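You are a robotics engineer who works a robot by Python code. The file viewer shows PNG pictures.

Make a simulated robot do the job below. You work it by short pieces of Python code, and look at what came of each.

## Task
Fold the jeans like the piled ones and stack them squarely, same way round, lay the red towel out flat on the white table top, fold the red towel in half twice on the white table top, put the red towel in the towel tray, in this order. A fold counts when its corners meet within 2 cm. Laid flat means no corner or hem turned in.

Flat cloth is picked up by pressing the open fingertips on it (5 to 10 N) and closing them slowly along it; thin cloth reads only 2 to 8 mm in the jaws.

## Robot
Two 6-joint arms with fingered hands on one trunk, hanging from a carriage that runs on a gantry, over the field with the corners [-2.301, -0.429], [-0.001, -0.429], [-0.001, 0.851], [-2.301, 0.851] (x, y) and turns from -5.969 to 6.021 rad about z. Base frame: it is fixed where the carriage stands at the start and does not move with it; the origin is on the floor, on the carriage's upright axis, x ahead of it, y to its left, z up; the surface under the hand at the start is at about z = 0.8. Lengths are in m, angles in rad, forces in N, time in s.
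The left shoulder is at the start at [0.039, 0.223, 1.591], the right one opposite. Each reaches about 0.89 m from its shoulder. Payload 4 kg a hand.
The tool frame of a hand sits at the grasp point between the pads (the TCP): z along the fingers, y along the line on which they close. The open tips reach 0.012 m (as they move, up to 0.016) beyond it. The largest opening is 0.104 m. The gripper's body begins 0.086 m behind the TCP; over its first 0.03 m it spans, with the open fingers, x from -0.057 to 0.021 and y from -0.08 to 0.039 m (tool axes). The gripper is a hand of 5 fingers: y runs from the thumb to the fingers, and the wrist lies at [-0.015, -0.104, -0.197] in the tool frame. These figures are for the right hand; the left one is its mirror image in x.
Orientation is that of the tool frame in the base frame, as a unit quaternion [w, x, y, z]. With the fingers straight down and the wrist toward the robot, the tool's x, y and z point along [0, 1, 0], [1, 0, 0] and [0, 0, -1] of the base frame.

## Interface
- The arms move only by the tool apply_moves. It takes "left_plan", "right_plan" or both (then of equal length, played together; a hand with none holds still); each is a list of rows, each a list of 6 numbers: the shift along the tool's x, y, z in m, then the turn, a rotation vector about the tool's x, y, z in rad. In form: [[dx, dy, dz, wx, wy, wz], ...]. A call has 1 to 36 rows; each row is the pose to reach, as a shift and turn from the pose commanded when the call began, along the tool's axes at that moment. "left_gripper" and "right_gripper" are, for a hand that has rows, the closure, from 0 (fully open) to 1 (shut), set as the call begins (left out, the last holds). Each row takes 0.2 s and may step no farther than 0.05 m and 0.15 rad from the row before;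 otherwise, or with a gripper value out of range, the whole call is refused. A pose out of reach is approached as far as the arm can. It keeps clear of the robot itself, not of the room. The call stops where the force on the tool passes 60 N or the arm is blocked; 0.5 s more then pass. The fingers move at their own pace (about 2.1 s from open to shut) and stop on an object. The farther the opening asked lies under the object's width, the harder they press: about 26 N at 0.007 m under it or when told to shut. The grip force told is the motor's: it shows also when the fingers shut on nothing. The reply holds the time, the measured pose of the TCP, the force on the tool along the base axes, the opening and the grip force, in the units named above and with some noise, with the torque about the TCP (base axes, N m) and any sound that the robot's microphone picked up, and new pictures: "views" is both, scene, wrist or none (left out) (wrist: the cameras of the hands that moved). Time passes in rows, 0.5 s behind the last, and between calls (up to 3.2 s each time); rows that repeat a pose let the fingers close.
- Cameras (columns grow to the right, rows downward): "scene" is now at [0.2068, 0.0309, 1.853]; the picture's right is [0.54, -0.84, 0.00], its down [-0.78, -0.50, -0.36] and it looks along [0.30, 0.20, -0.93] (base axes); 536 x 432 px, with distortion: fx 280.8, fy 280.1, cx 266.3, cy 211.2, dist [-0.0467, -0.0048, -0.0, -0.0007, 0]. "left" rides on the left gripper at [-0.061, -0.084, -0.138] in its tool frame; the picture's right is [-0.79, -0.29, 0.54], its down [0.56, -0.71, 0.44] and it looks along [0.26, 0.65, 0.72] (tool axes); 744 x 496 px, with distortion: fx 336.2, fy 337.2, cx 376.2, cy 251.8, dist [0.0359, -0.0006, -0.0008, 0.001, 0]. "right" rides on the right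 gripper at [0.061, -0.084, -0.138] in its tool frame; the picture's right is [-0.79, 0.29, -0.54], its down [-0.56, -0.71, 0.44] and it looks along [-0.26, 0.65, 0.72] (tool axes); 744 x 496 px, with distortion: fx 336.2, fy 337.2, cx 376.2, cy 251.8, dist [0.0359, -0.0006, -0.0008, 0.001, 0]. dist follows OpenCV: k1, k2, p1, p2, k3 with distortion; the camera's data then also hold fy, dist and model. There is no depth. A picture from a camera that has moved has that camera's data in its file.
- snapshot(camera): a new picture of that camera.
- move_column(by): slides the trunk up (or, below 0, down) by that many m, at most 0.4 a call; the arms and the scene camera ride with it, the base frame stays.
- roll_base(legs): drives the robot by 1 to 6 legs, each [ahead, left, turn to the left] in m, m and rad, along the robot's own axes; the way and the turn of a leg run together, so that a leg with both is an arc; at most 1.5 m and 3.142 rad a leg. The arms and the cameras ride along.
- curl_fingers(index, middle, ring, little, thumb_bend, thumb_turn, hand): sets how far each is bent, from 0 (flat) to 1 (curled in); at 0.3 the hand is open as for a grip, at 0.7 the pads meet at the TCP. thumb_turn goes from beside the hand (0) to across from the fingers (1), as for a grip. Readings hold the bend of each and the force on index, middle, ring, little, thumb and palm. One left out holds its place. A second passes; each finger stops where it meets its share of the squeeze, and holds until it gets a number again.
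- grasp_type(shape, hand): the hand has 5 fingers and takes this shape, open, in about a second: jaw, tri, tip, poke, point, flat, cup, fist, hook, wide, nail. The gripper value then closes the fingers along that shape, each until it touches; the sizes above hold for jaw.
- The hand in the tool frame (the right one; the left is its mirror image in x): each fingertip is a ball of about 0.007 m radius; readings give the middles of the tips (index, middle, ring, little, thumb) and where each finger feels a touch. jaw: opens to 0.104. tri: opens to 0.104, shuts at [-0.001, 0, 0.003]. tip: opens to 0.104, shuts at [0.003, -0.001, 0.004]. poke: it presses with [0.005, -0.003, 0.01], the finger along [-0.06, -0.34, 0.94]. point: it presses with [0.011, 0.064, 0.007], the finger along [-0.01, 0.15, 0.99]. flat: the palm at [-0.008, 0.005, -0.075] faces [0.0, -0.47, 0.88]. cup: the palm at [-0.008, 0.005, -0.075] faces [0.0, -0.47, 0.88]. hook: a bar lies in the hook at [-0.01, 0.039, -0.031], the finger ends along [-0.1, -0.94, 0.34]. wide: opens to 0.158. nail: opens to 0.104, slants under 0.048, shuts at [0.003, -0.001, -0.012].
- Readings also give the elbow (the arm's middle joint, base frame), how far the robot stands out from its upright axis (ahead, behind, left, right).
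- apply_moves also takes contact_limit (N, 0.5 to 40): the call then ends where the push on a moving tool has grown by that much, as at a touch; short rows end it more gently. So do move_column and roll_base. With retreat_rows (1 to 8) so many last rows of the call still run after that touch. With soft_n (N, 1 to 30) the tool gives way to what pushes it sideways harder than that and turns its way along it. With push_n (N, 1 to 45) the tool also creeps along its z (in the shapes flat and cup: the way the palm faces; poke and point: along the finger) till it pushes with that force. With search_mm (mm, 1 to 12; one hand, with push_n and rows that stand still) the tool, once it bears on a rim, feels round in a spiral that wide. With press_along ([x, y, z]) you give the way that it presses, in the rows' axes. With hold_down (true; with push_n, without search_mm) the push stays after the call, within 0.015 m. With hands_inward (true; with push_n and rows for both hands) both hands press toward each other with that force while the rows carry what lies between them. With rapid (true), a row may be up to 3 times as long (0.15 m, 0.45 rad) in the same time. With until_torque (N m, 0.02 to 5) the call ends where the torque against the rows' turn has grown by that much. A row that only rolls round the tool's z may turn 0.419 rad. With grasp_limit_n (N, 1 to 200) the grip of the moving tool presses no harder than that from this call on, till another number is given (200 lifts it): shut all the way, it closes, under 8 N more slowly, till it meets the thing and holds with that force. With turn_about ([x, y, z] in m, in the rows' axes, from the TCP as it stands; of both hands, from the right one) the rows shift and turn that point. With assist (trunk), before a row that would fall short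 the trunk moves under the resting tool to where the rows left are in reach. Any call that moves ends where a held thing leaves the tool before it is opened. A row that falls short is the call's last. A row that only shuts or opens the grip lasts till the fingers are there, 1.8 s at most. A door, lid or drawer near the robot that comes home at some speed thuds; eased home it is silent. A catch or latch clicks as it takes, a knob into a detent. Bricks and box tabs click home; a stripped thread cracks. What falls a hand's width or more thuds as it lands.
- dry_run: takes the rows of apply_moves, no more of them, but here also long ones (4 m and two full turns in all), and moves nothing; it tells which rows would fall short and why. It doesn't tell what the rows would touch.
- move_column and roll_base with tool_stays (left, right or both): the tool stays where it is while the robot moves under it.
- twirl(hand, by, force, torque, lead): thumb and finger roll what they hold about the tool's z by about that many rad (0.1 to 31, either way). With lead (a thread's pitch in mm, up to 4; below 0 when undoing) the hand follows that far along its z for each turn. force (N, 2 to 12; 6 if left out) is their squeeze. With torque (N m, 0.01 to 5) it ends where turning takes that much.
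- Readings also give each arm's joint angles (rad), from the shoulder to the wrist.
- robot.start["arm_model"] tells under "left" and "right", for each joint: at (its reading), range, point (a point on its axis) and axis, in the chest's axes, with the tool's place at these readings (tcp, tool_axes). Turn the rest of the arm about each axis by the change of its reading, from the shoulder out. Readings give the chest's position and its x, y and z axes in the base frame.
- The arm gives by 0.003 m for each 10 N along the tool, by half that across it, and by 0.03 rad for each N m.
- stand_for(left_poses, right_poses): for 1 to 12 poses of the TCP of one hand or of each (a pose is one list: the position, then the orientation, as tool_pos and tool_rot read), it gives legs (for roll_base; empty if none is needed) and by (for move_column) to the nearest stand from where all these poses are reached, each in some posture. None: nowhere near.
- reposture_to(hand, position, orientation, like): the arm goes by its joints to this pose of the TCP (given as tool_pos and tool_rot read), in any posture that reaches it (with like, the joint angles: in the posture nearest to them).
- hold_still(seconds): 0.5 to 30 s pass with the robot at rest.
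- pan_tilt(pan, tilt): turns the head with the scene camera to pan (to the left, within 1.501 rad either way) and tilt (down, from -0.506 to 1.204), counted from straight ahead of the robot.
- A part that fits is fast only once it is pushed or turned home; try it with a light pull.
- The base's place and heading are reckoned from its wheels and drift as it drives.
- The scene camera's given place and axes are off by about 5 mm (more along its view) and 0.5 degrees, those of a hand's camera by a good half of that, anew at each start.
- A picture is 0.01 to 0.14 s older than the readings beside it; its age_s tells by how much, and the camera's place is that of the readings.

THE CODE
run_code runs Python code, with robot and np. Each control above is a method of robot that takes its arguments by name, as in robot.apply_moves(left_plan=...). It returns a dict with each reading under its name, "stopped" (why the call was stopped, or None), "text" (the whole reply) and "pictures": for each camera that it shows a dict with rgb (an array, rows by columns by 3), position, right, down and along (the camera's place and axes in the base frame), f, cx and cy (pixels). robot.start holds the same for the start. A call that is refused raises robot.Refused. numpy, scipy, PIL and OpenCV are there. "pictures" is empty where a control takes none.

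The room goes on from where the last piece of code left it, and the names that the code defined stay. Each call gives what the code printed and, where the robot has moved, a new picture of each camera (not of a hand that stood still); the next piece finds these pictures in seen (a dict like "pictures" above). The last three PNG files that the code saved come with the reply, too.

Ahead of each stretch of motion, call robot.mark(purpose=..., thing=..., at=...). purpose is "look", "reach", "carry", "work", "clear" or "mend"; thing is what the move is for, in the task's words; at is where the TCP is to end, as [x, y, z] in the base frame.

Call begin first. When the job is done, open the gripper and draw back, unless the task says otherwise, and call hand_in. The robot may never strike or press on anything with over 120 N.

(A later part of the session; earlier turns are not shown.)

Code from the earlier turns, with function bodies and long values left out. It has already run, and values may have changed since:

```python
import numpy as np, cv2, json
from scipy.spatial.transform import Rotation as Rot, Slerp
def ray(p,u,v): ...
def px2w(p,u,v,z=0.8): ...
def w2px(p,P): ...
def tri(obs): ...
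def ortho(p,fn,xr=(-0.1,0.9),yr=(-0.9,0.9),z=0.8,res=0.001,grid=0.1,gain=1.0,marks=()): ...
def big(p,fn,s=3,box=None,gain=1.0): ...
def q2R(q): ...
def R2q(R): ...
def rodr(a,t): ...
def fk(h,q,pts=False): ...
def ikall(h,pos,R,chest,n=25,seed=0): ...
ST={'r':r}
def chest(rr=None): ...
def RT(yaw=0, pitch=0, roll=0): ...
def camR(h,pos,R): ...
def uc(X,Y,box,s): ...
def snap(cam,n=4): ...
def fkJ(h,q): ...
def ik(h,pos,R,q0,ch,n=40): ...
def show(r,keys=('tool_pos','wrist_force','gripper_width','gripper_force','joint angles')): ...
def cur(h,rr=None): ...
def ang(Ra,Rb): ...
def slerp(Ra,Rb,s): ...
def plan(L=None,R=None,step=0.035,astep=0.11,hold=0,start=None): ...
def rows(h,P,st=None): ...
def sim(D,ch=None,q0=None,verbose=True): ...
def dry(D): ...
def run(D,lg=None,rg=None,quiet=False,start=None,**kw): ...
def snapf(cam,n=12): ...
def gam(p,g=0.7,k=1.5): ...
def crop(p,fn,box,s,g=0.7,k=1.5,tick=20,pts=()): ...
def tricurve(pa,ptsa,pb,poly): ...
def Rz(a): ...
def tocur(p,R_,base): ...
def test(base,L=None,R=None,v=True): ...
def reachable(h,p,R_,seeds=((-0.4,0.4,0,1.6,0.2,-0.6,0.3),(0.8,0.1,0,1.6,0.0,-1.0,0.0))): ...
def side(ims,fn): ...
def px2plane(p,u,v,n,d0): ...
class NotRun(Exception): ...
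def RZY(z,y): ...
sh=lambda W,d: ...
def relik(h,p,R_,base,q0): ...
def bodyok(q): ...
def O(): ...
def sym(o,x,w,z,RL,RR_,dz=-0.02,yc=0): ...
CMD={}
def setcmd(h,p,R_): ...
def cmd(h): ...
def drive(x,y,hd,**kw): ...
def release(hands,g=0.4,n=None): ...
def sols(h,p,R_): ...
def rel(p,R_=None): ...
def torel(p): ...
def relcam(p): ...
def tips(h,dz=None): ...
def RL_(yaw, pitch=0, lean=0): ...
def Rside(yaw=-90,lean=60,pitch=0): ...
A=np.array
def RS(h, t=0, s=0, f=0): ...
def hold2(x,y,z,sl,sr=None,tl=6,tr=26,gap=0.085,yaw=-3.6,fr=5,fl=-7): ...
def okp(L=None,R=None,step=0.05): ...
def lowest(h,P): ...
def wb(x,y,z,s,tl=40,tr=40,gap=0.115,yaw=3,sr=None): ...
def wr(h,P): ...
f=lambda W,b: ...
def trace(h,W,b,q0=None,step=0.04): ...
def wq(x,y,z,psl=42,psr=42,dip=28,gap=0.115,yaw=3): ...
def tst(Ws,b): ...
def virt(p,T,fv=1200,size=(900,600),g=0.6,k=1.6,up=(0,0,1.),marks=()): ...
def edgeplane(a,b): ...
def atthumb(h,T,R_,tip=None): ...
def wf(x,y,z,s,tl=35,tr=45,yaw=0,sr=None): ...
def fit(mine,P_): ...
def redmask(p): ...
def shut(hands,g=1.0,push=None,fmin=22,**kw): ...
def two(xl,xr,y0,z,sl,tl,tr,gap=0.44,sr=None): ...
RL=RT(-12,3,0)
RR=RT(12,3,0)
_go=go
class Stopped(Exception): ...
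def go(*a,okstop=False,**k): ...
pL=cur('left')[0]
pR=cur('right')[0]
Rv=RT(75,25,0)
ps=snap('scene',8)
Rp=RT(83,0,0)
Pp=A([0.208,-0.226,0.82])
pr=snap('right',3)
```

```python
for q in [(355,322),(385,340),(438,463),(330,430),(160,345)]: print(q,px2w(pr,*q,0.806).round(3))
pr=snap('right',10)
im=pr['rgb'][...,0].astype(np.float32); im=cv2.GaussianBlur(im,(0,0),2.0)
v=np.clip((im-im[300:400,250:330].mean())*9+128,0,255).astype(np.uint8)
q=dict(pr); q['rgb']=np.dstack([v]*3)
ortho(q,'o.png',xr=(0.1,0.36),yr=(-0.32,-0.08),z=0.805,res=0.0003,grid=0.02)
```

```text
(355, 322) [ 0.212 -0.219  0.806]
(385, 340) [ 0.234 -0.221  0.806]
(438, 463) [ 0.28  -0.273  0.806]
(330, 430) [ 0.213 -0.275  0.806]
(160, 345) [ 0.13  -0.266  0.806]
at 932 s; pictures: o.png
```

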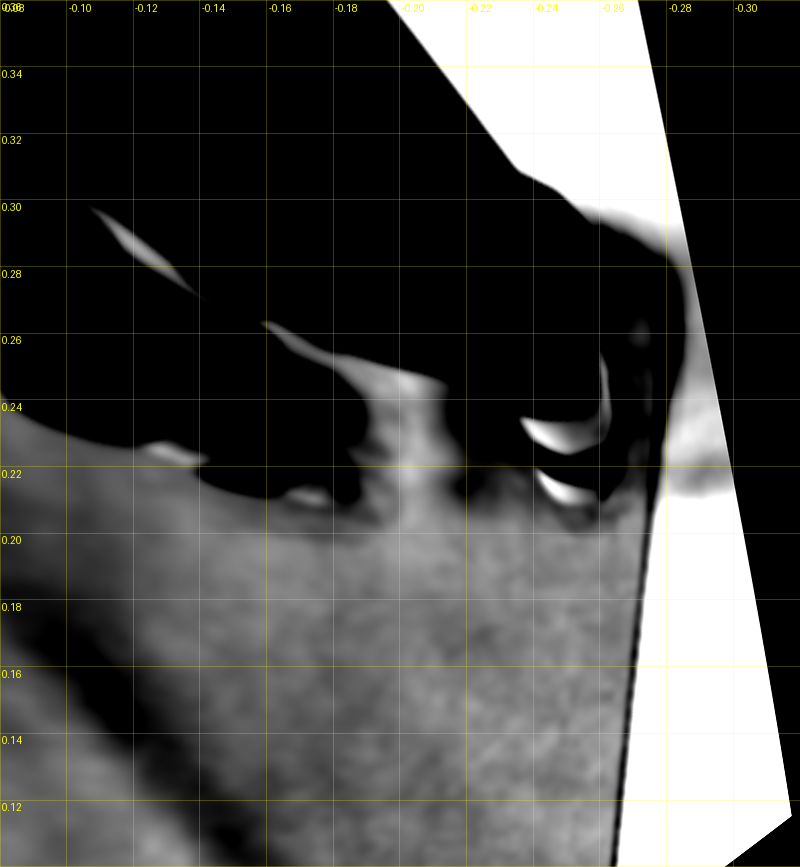

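```python
pa=list(Rp.T@A([0,0,-1.]))
r=go(R=[(A([0.193,-0.229,0.818]),Rp)],step=0.015)
pR=cur('right')[0]
r=go(R=[(pR,Rp)],hold=2,push_n=8,press_along=pa)
r=shut(['right'],push=8,grasp_limit_n=15,fmin=12); show(r); CMD.clear()
pr=snap('right',2); crop(pr,'r0.png',(150,180,550,496),2.0,g=0.6,k=1.7)
pR=cur('right')[0]
r=go(R=[(pR+A([0.0,-0.01,0.06]),Rp)],step=0.012,hold=1)
ps=snap('scene',4); pl=snap('left',4); pr=snap('right',4)
crop(ps,'c1.png',(270,190,380,280),9,tick=10)
```

```text
t 933.2 stopped None base [-0.2232, -0.0314, 0.004] chest z 1.4482
  left [[0.1947, 0.1956, 0.9011], [0.5, -0.3, 0.2], 0.0271, 0.1, [-0.206, -0.073, 0.0, 1.868, 0.108, -0.979, -0.279]]
  right [[0.1916, -0.2303, 0.82], [-0.1, 0.5, 0.0], 0.0471, 0.0, [0.138, 0.079, 0.0, 1.34, 0.726, -1.433, -1.545]]
  > right joints allow a turn about the tool's z of: [1.396, -1.571]
  > stops so far: 1, the hardest at 94 N
t 934.3 stopped None base [-0.2232, -0.0314, 0.004] chest z 1.4482
  left [[0.1949, 0.1954, 0.9011], [-0.2, 0.0, -0.7], 0.0271, 0.0, [-0.206, -0.073, 0.0, 1.868, 0.108, -0.979, -0.279]]
  right [[0.1921, -0.2317, 0.8129], [0.5, 0.8, 0.7], 0.0472, 0.1, [0.143, 0.08, 0.0, 1.312, 0.731, -1.419, -1.559]]
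  > right joints allow a turn about the tool's z of: [1.571, -1.571]
  > stops so far: 1, the hardest at 94 N
t 936.8 stopped None base [-0.2231, -0.0314, 0.004] chest z 1.4482
  left [[0.1954, 0.1956, 0.9015], [0.6, 0.5, 0.9], 0.0271, 0.1, [-0.206, -0.073, 0.0, 1.868, 0.108, -0.979, -0.279]]
  right [[0.1933, -0.233, 0.8137], [-0.6, -1.0, 10.8], 0.0001, 14.5, [0.143, 0.079, 0.0, 1.316, 0.724, -1.417, -1.559]]
  > right joints allow a turn about the tool's z of: [1.571, -1.571]
  > stops so far: 1, the hardest at 94 N
t 938.8 stopped None base [-0.2231, -0.0314, 0.004] chest z 1.4482
  left [[0.1951, 0.1959, 0.9016], [-0.7, -0.4, -0.3], 0.0271, 0.0, [-0.206, -0.073, 0.0, 1.868, 0.108, -0.979, -0.279]]
  right [[0.1925, -0.2417, 0.8698], [-0.6, 0.5, 0.5], 0.0001, 14.8, [0.105, 0.126, 0.0, 1.539, 0.773, -1.564, -1.428]]
  > right joints allow a turn about the tool's z of: [1.396, -1.047]
  > stops so far: 1, the hardest at 94 N
at 939 s; pictures: scene, right, r0.png, c1.png
```

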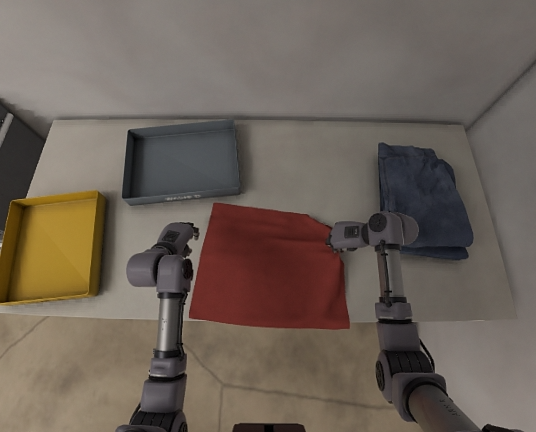

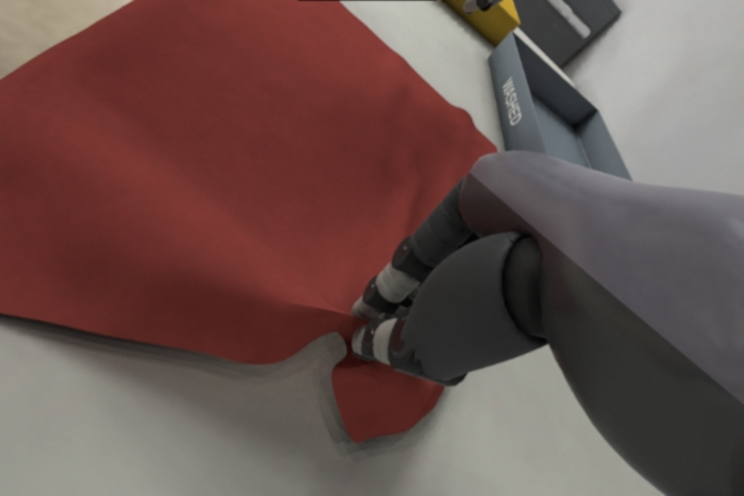

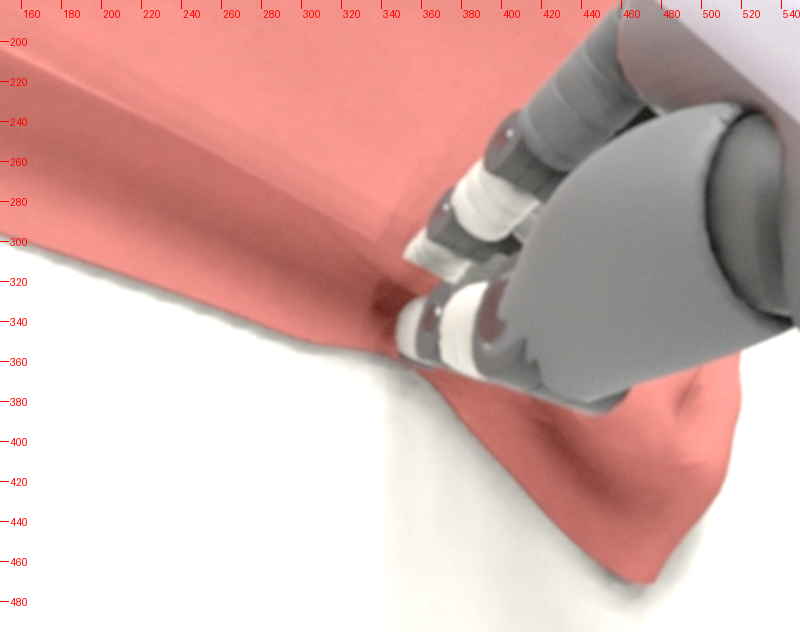

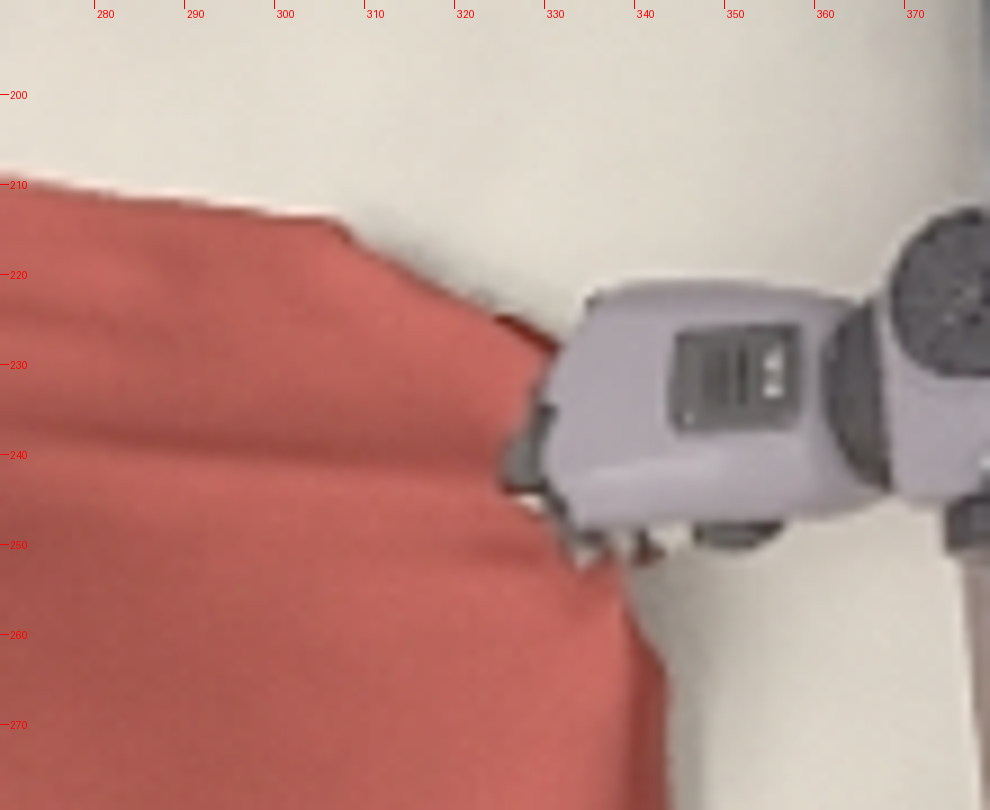

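```python
r=go(R=[(A([0.225,-0.215,0.97]),RT(75,0,0))],step=0.02,hold=2)
ps=snap('scene',4); pl=snap('left',4); pr=snap('right',6)
crop(ps,'c1.png',(270,190,380,280),9,tick=10); crop(pr,'r.png',(220,250,540,496),3.2,g=0.55,k=1.8)
```

```text
t 942.4 stopped None base [-0.2231, -0.0314, 0.004] chest z 1.4482
  left [[0.1949, 0.1959, 0.9015], [0.7, -0.1, -0.1], 0.0271, 0.1, [-0.206, -0.073, 0.0, 1.868, 0.108, -0.979, -0.279]]
  right [[0.224, -0.2147, 0.966], [-0.4, 0.2, -0.6], 0.0001, 14.4, [0.15, 0.059, 0.0, 1.796, 0.686, -1.709, -1.124]]
  > right joints allow a turn about the tool's z of: [0.873, -0.524]
  > stops so far: 1, the hardest at 94 N
at 943 s; pictures: scene, right, c1.png, r.png
```

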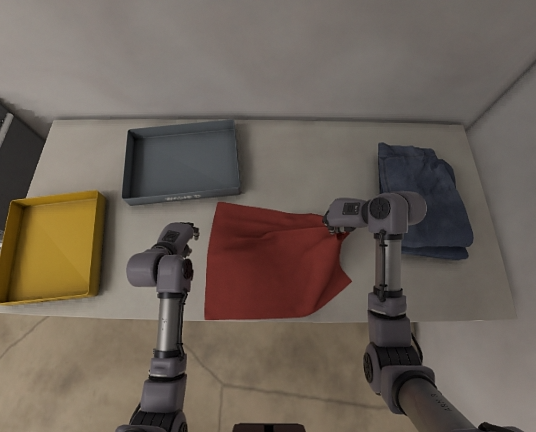

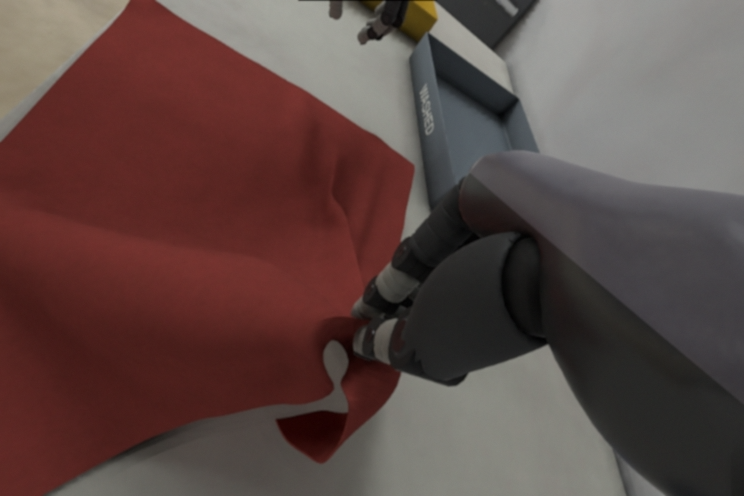

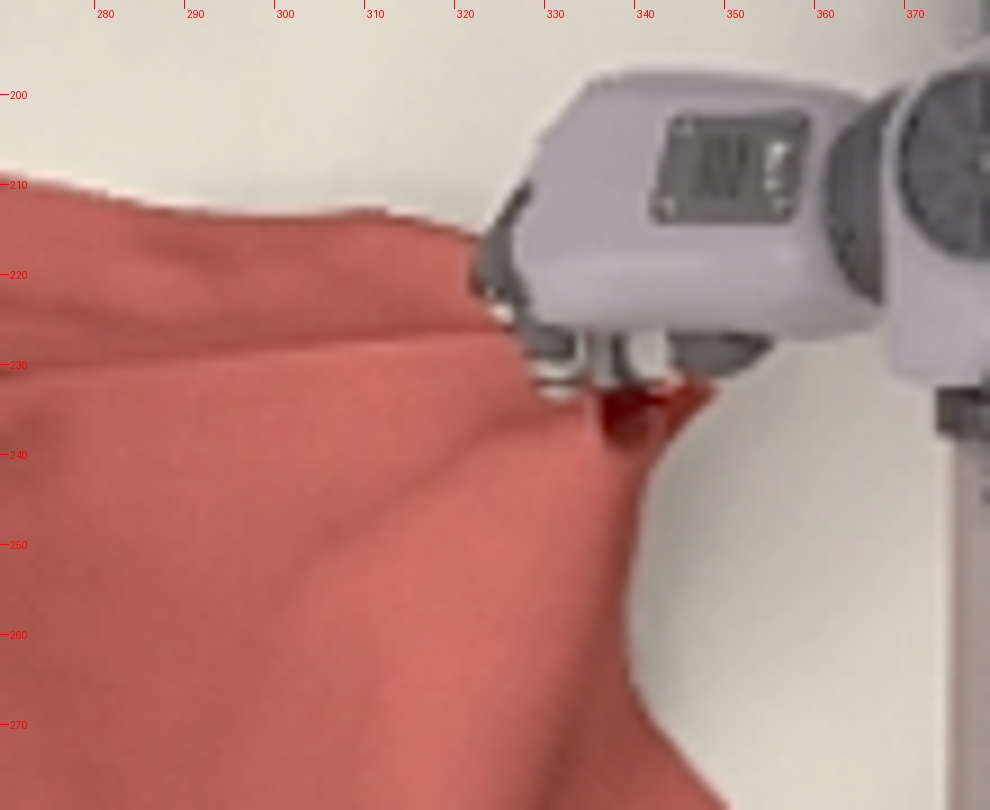

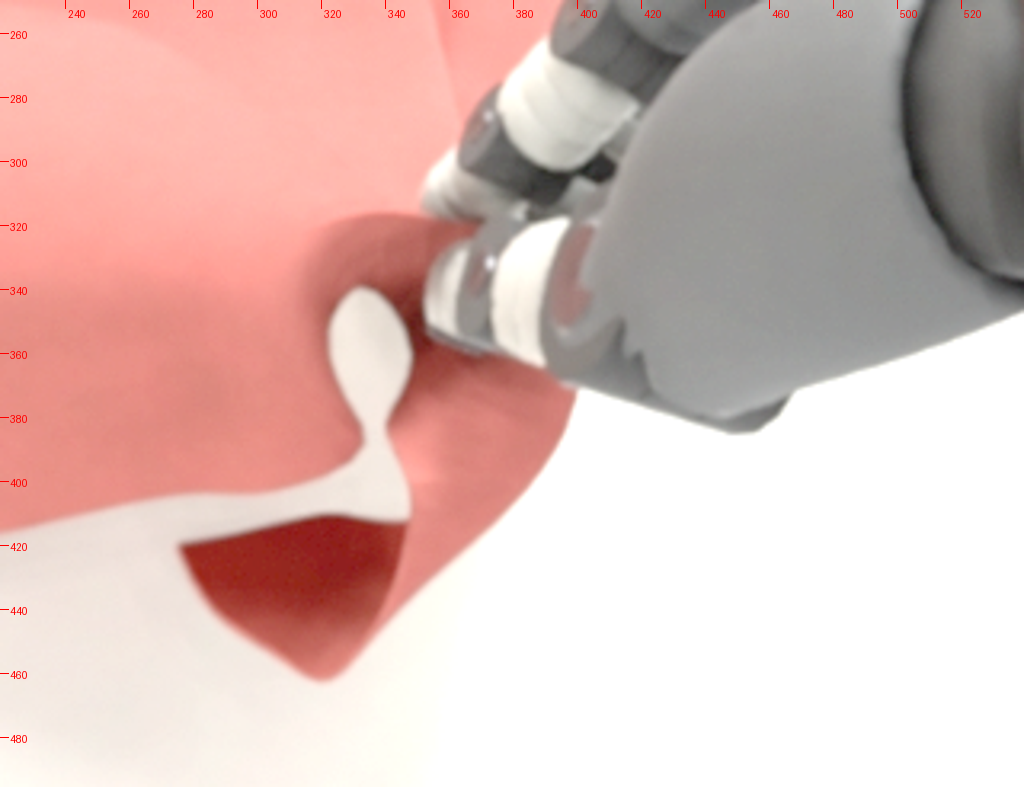

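```python
pr0=pr
r=robot.hold_still(seconds=3); ST['r']=r
pr=snap('right',6); pl=snap('left',4); ps=snap('scene',6)
side([crop(pr0,None,(250,360,420,480),3.5,g=0.55,k=1.8),crop(pr,None,(250,360,420,480),3.5,g=0.55,k=1.8)],'r.png')
crop(pl,'l.png',(300,0,744,300),2.5,g=0.55,k=1.8)
print('crease end',tri([(ps,349,233),(pr,321,462)]))
for z in (0.81,0.83,0.85,0.87): print(z,px2w(pr,276,420,z).round(3),px2w(pr,321,462,z).round(3))
```

```text
crease end (array([ 0.233, -0.275,  0.912]), [0.0005984103227092088, 0.0005984103227091317])
0.81 [ 0.236 -0.247  0.81 ] [ 0.28  -0.271  0.81 ]
0.83 [ 0.23  -0.249  0.83 ] [ 0.27  -0.272  0.83 ]
0.85 [ 0.223 -0.252  0.85 ] [ 0.261 -0.273  0.85 ]
0.87 [ 0.217 -0.254  0.87 ] [ 0.252 -0.273  0.87 ]
at 946 s; pictures: scene, r.png, l.png
```

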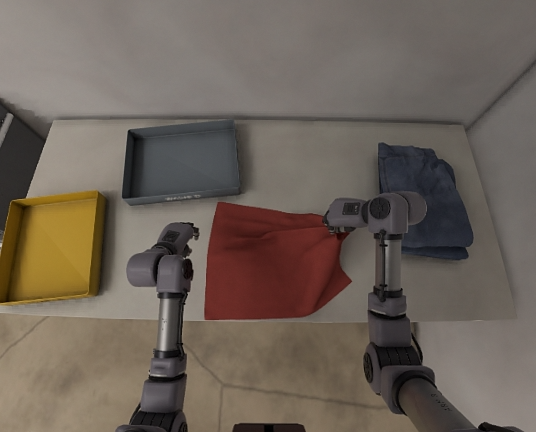

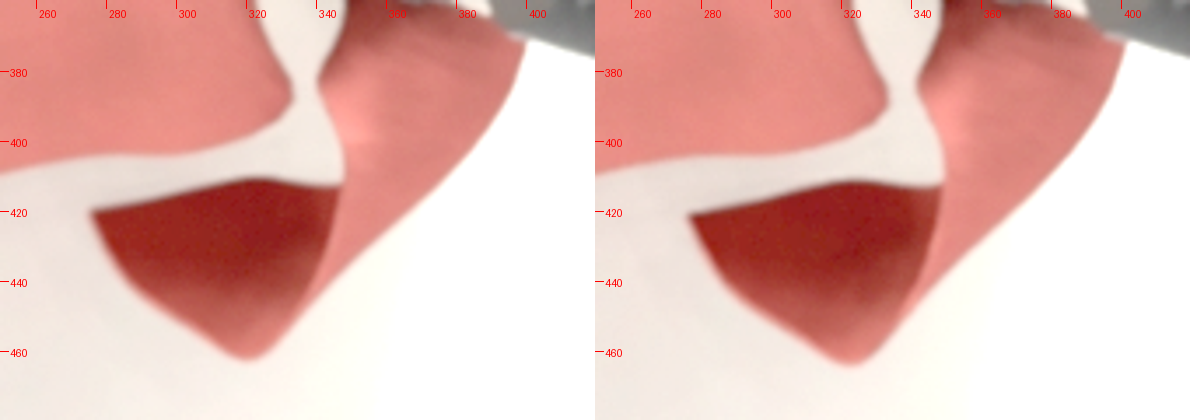

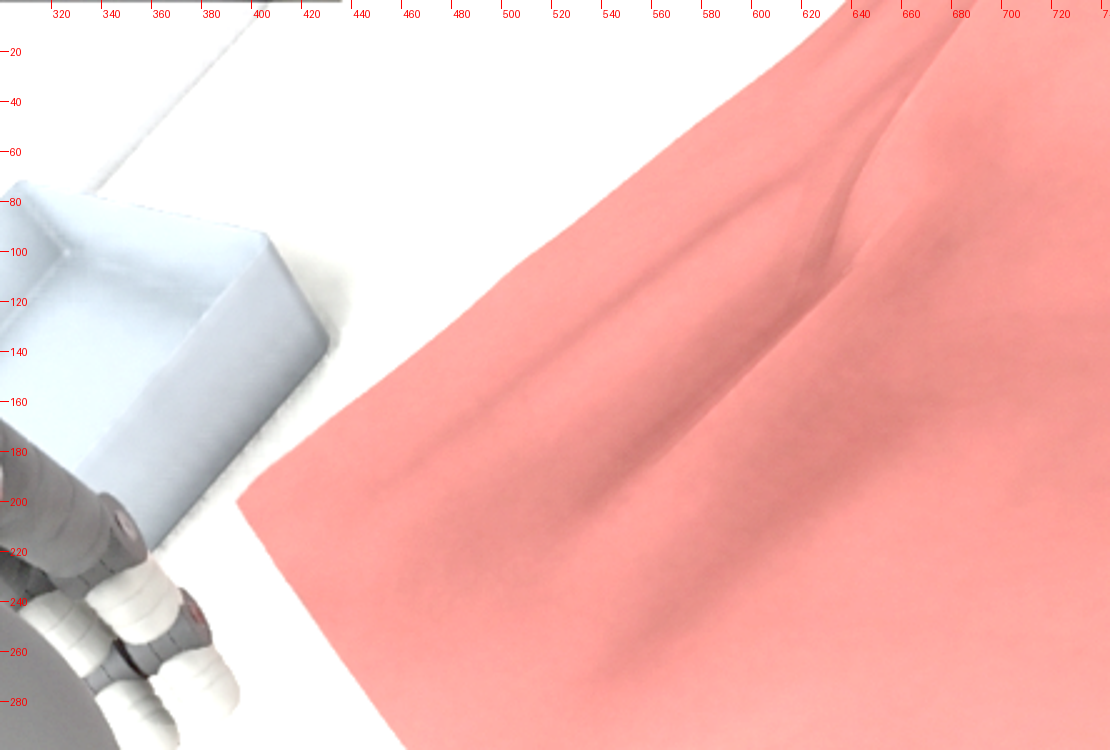

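```python
Rt=Rot.from_rotvec(np.radians(25)*A([-0.6,-0.8,0])).as_matrix()@RT(80,0,0)
W=[(A([0.275,-0.255,0.925]),Rt)]
print(okp(R=W+[(A([0.225,-0.225,0.83]),RT(85,0,0))]),wr('right',W[0]))
r=go(R=W,step=0.015,astep=0.08,hold=2)
ps=snap('scene',4); pr=snap('right',6)
crop(ps,'c1.png',(290,175,400,265),9,tick=10); crop(pr,'r.png',(200,250,520,496),3.2,g=0.55,k=1.8)
```

```text
every row is in reach [ 0.201 -0.307  1.129]
t 948.1 stopped None base [-0.2231, -0.0314, 0.004] chest z 1.4482
  left [[0.195, 0.1958, 0.9015], [0.2, -0.7, 0.2], 0.0271, 0.2, [-0.206, -0.075, 0.0, 1.868, 0.108, -0.979, -0.279]]
  right [[0.2727, -0.2556, 0.9208], [0.1, 0.2, -0.1], 0.0001, 15.0, [0.113, -0.005, 0.0, 1.681, 0.389, -1.37, -1.515]]
  > right joints allow a turn about the tool's z of: [1.047, -1.745]
  > stops so far: 1, the hardest at 94 N
at 948 s; pictures: scene, right, c1.png, r.png
```

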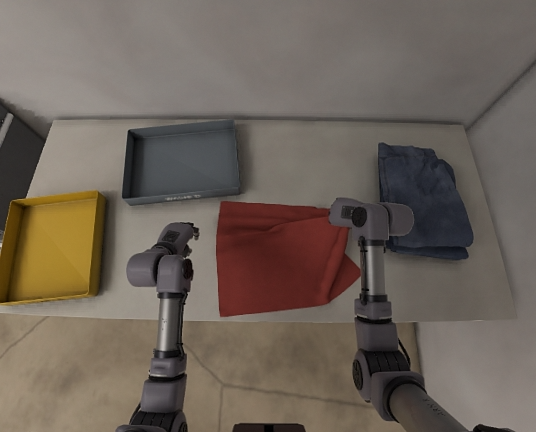

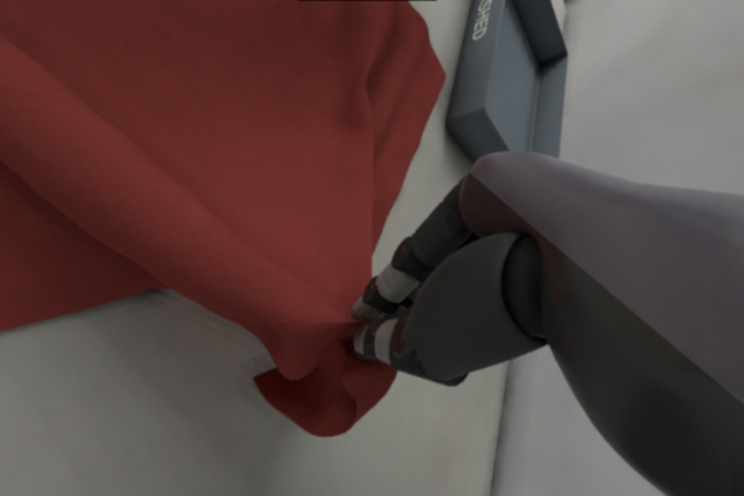

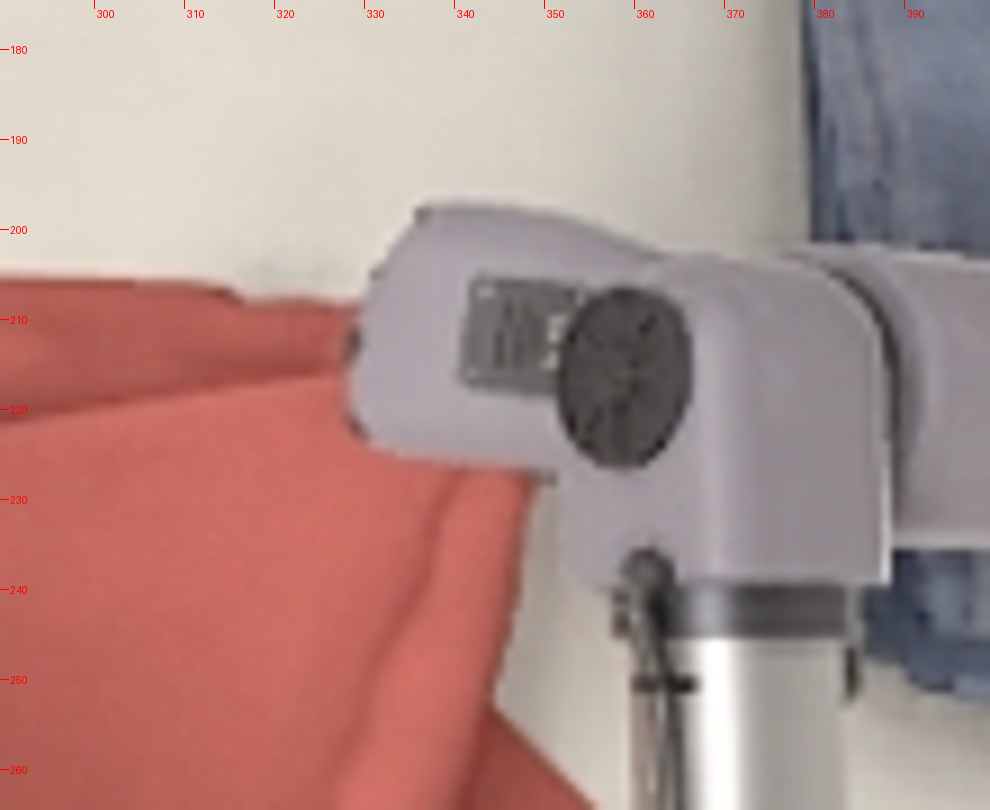

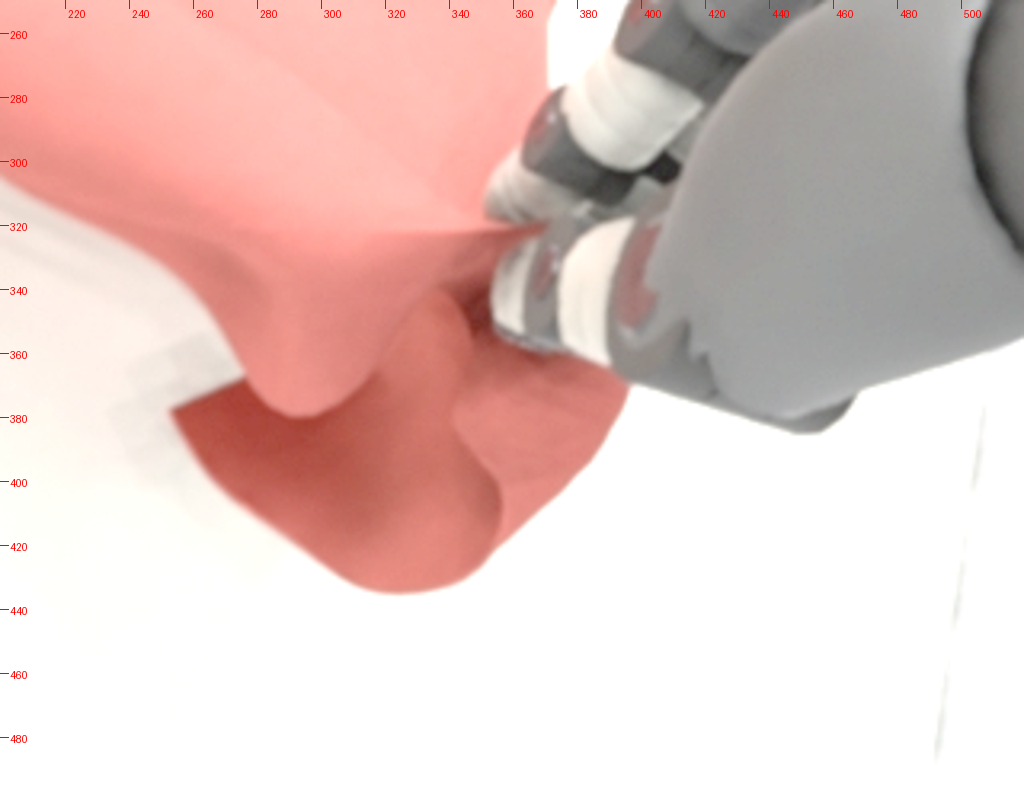

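```python
for z in (0.803,0.815,0.83,0.85,0.87): print(z,px2w(pr,253,378,z).round(3),px2w(pr,325,435,z).round(3))
r=go(R=[(A([0.268,-0.252,0.905]),Rt),(A([0.245,-0.238,0.895]),Rt)],step=0.008)
pr=snap('right',4); ps=snap('scene',3); crop(pr,'r.png',(200,250,520,496),3.2,g=0.55,k=1.8)
```

```text
0.803 [ 0.297 -0.3    0.803] [ 0.384 -0.323  0.803]
0.815 [ 0.29  -0.3    0.815] [ 0.372 -0.322  0.815]
0.83 [ 0.28 -0.3   0.83] [ 0.358 -0.32   0.83 ]
0.85 [ 0.268 -0.299  0.85 ] [ 0.338 -0.318  0.85 ]
0.87 [ 0.256 -0.299  0.87 ] [ 0.319 -0.315  0.87 ]
t 950.2 stopped None base [-0.2231, -0.0314, 0.004] chest z 1.4482
  left [[0.1951, 0.1958, 0.9015], [1.1, 0.0, 0.0], 0.0271, 0.1, [-0.206, -0.073, 0.0, 1.868, 0.108, -0.979, -0.279]]
  right [[0.2435, -0.2384, 0.891], [0.4, 0.8, 0.1], 0.0001, 14.8, [0.024, -0.056, 0.0, 1.689, 0.347, -1.3, -1.553]]
  > right joints allow a turn about the tool's z of: [0.873, -1.222]
  > stops so far: 1, the hardest at 94 N
at 950 s; pictures: scene, right, r.png
```

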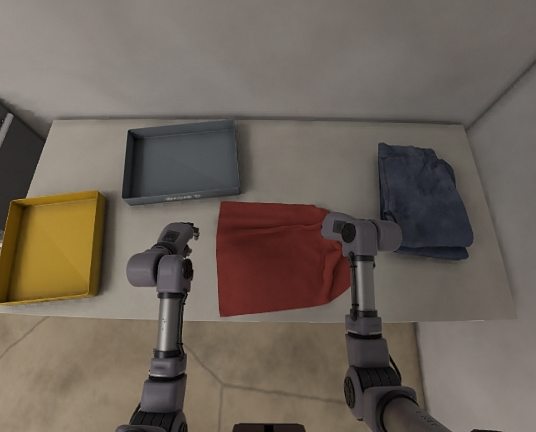

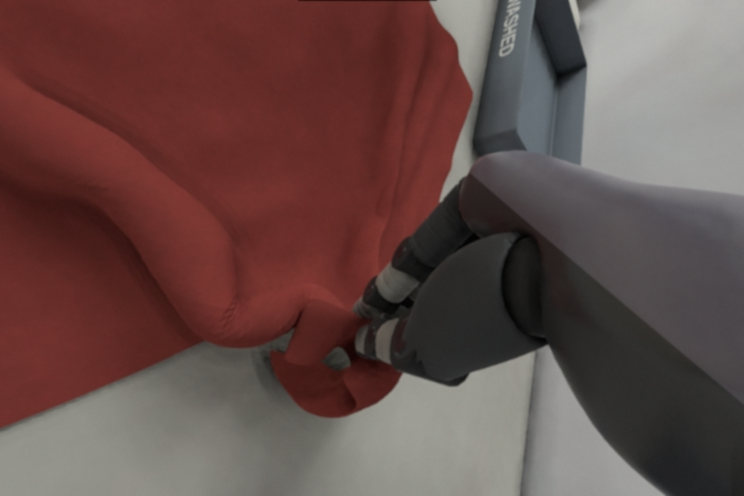

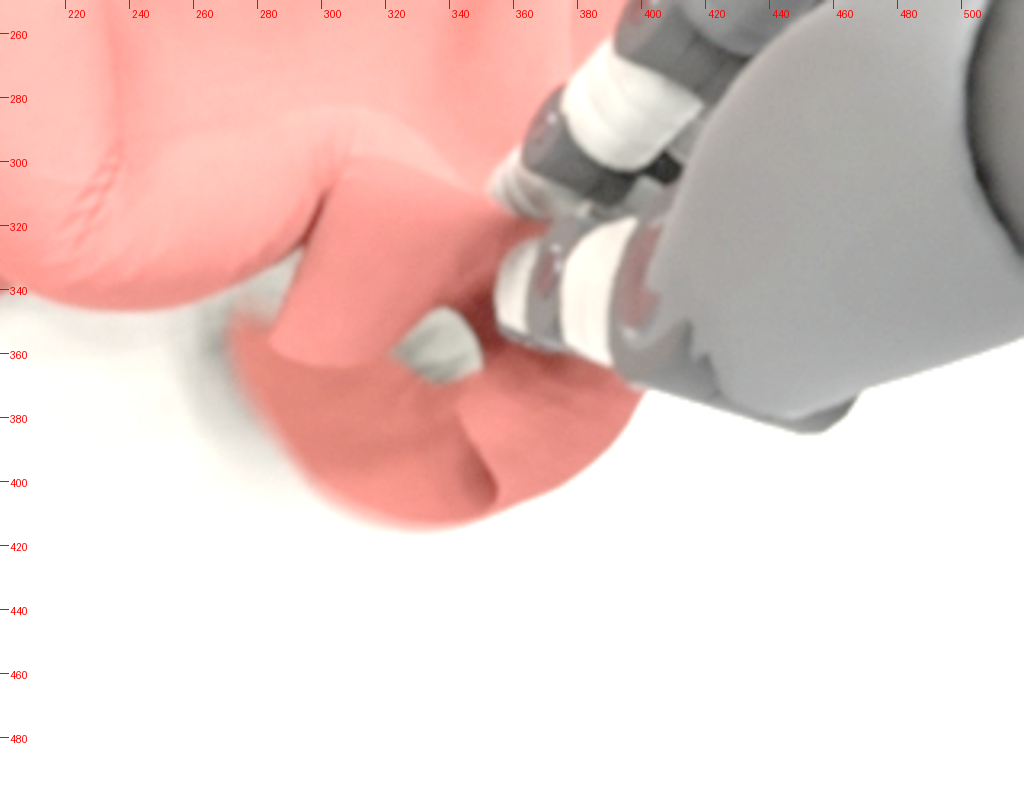

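```python
pr=snap('right',6); ps=snap('scene',4); crop(pr,'r.png',(200,250,440,450),4.5,g=0.55,k=1.8)
for z in (0.803,0.815,0.83,0.85,0.87): print(z,px2w(pr,275,348,z).round(3),px2w(pr,330,415,z).round(3))
print(pr['position'])
```

```text
0.803 [ 0.255 -0.261  0.803] [ 0.325 -0.289  0.803]
0.815 [ 0.248 -0.262  0.815] [ 0.313 -0.289  0.815]
0.83 [ 0.238 -0.263  0.83 ] [ 0.298 -0.288  0.83 ]
0.85 [ 0.226 -0.265  0.85 ] [ 0.279 -0.286  0.85 ]
0.87 [ 0.213 -0.266  0.87 ] [ 0.259 -0.285  0.87 ]
[ 0.124 -0.277  1.009]
at 951 s; pictures: r.png
```

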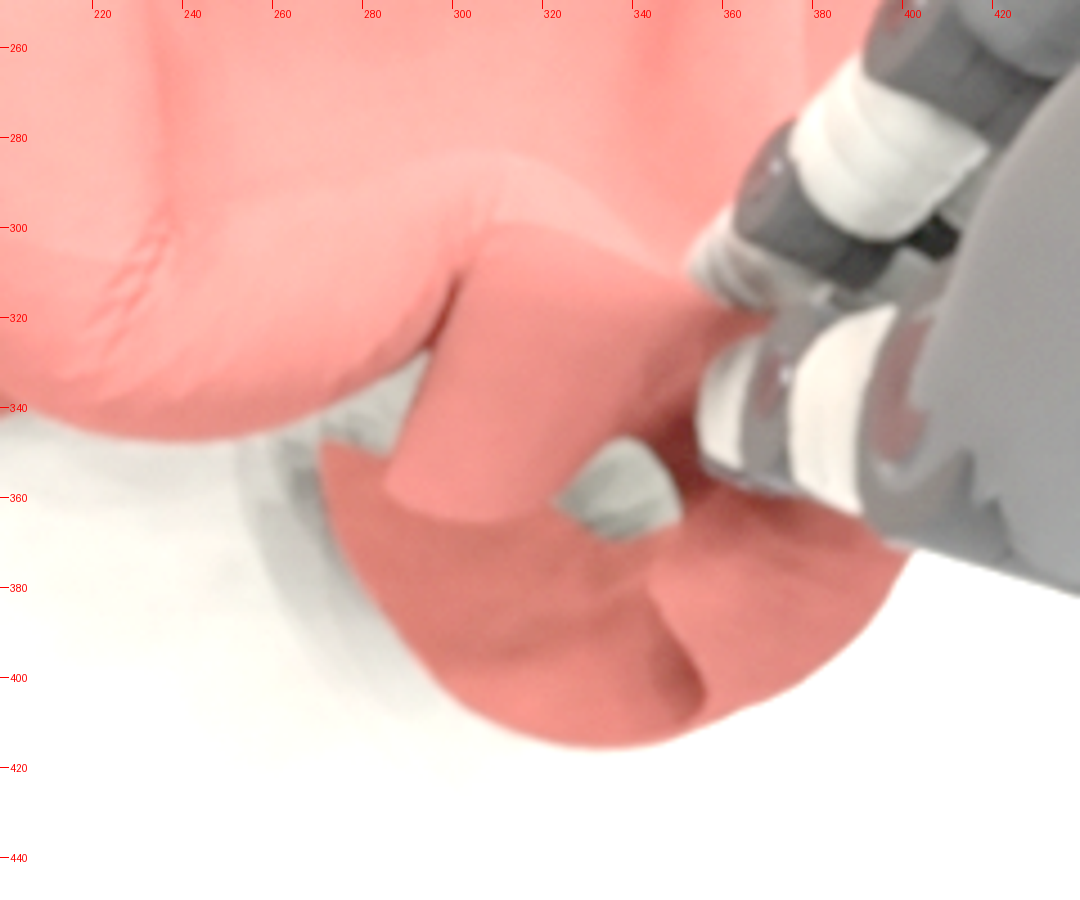

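```python
Rr=RT(88,0,0)
r=go(R=[(A([0.275,-0.275,0.90]),Rt),(A([0.285,-0.30,0.86]),Rr)],step=0.015,astep=0.09)
r=release(['right'],g=0.6,n=3)
pR=cur('right')[0]
r=go(R=[(pR+A([0,0,0.04]),Rr),(A([0.22,-0.33,0.97]),RT(65,20,0))],step=[0.015,0.03])
ps=snap('scene',6); pr=snap('right',6)
ortho(gam(ps,0.6,1.5),'o.png',xr=(-0.1,0.5),yr=(-0.45,0.45),z=0.803,res=0.0008,grid=0.05)
crop(pr,'r.png',(80,120,480,496),2.8,g=0.55,k=1.8)
```

```text
t 953.2 stopped None base [-0.2231, -0.0314, 0.004] chest z 1.4482
  left [[0.1949, 0.1961, 0.9008], [0.0, 0.3, 0.3], 0.0271, 0.0, [-0.206, -0.075, 0.0, 1.868, 0.108, -0.979, -0.279]]
  right [[0.2827, -0.2982, 0.8555], [-0.3, -0.7, -0.2], 0.0001, 15.1, [0.511, 0.188, 0.0, 0.892, 0.819, -1.496, -1.73]]
  > right joints allow a turn about the tool's z of: [3.665, -0.349]
  > stops so far: 1, the hardest at 94 N
t 956.8 stopped None base [-0.2231, -0.0314, 0.004] chest z 1.4482
  left [[0.1953, 0.1965, 0.901], [0.9, -0.5, 0.6], 0.0271, 0.0, [-0.206, -0.073, 0.0, 1.868, 0.11, -0.979, -0.279]]
  right [[0.2192, -0.3296, 0.9656], [-0.2, -0.7, 0.2], 0.0415, 0.1, [-0.005, 0.607, 0.0, 1.674, 1.518, -1.208, -1.208]]
  > right joints allow a turn about the tool's z of: [3.142, -1.047]
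  > stops so far: 1, the hardest at 94 N
at 957 s; pictures: scene, right, o.png, r.png
```

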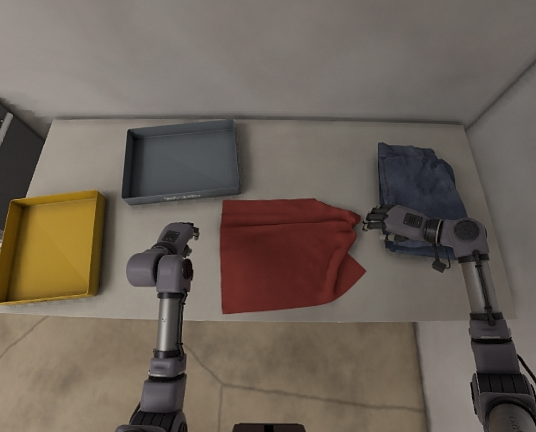

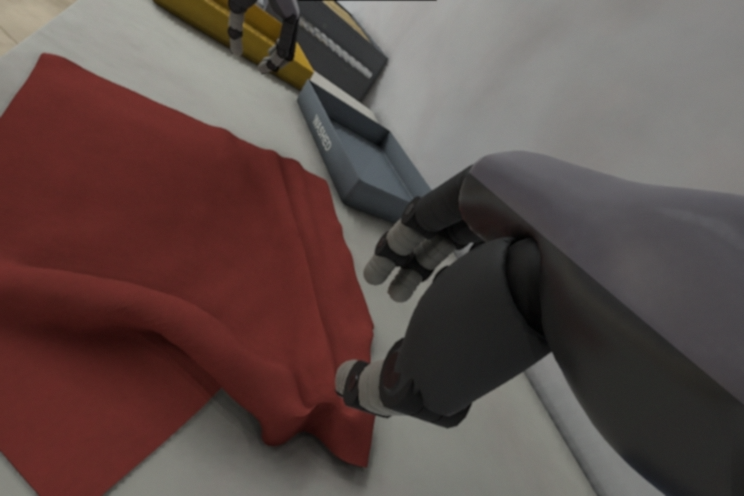

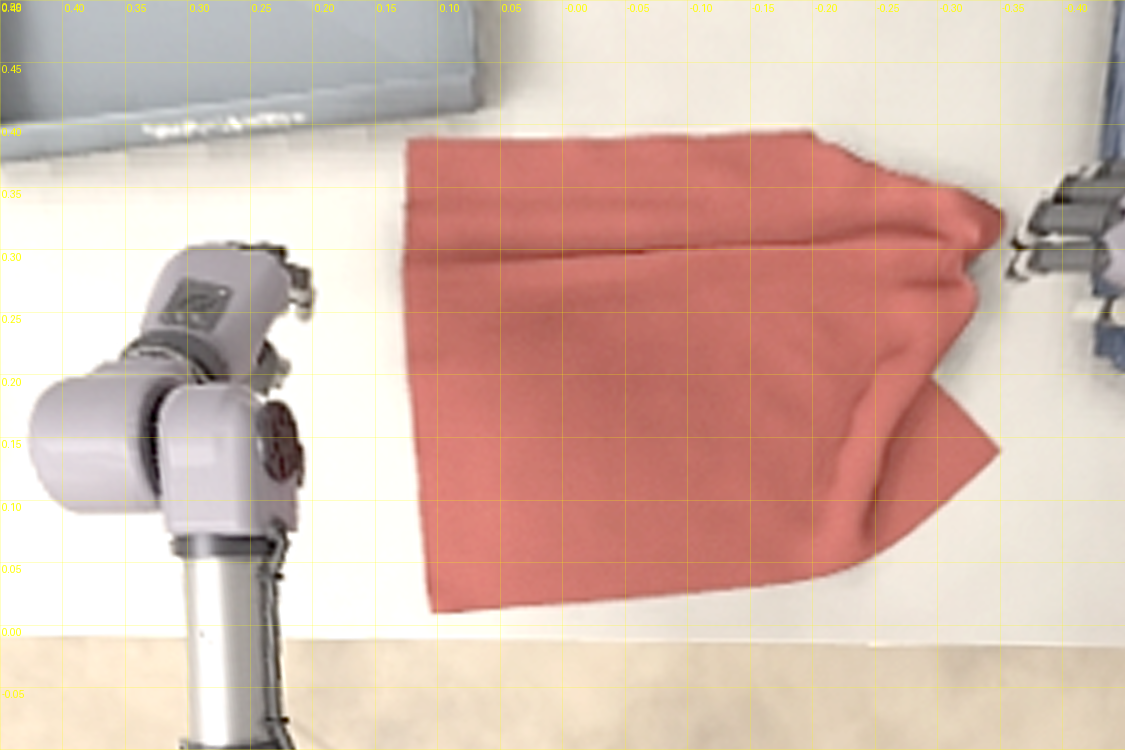

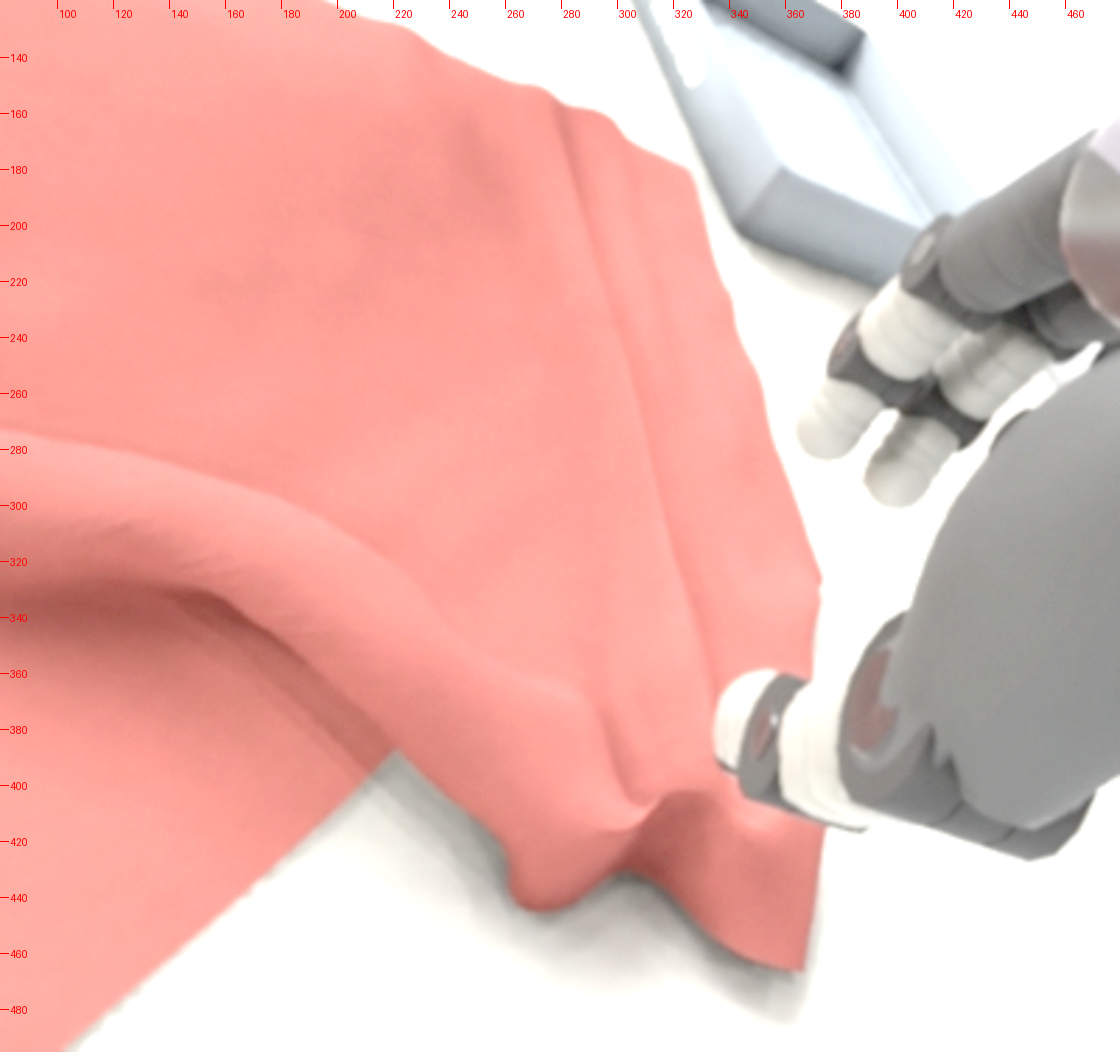

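```python
robot.mark(purpose='mend',thing='red towel',at=[0.131,-0.325,0.814])
r=drive(-0.36,-0.125,0.003); CMD.clear()
RL=RT(-3,0,0); RR=RT(35,0,0)
L=[(A([0.02,0.08,0.838]),RL)]; R=[(A([0.131,-0.325,0.838]),RR)]
R=[(A([0.12,-0.345,0.89]),RR)]+R; L=[(A([0.025,0.085,0.87]),RL)]+L
print(okp(L,R))
r=go(L=L,R=R,step=0.03,lg=0.68,rg=0.68)
pl=snap('left',3); pr=snap('right',3)
a=crop(pl,None,(250,230,600,490),2,g=0.6,k=1.8,pts=tips('left',0.805)); b=crop(pr,None,(150,230,500,490),2,g=0.6,k=1.8,pts=tips('right',0.805)); side([a,b],'c1.png')
print([t.round(3) for t in tips('left')]); print([t.round(3) for t in tips('right')])
```

```text
every row is in reach
t 961.1 stopped None base [-0.3607, -0.1226, -0.005] chest z 1.4475
  left [[0.0198, 0.0799, 0.8395], [-0.1, -0.9, 0.4], 0.0335, 0.0, [-0.272, -0.188, 0.0, 1.698, -0.119, -0.78, -0.112]]
  right [[0.1308, -0.3252, 0.8388], [-0.7, 0.8, 0.0], 0.0317, 0.0, [0.119, -0.012, 0.0, 1.389, 0.412, -0.998, -0.75]]
  > left joints allow a turn about the tool's z of: [2.967, 0.0]
  > right joints allow a turn about the tool's z of: [0.698, -1.396]
  > stops so far: 1, the hardest at 94 N
[array([0.042, 0.07 , 0.835]), array([0.044, 0.089, 0.836]), array([0.045, 0.107, 0.84 ]), array([0.046, 0.126, 0.852]), array([-0.004,  0.081,  0.837])]
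[array([ 0.146, -0.305,  0.835]), array([ 0.156, -0.32 ,  0.835]), array([ 0.166, -0.334,  0.838]), array([ 0.178, -0.35 ,  0.851]), array([ 0.111, -0.34 ,  0.836])]
at 961 s; pictures: scene, right, left, c1.png
```

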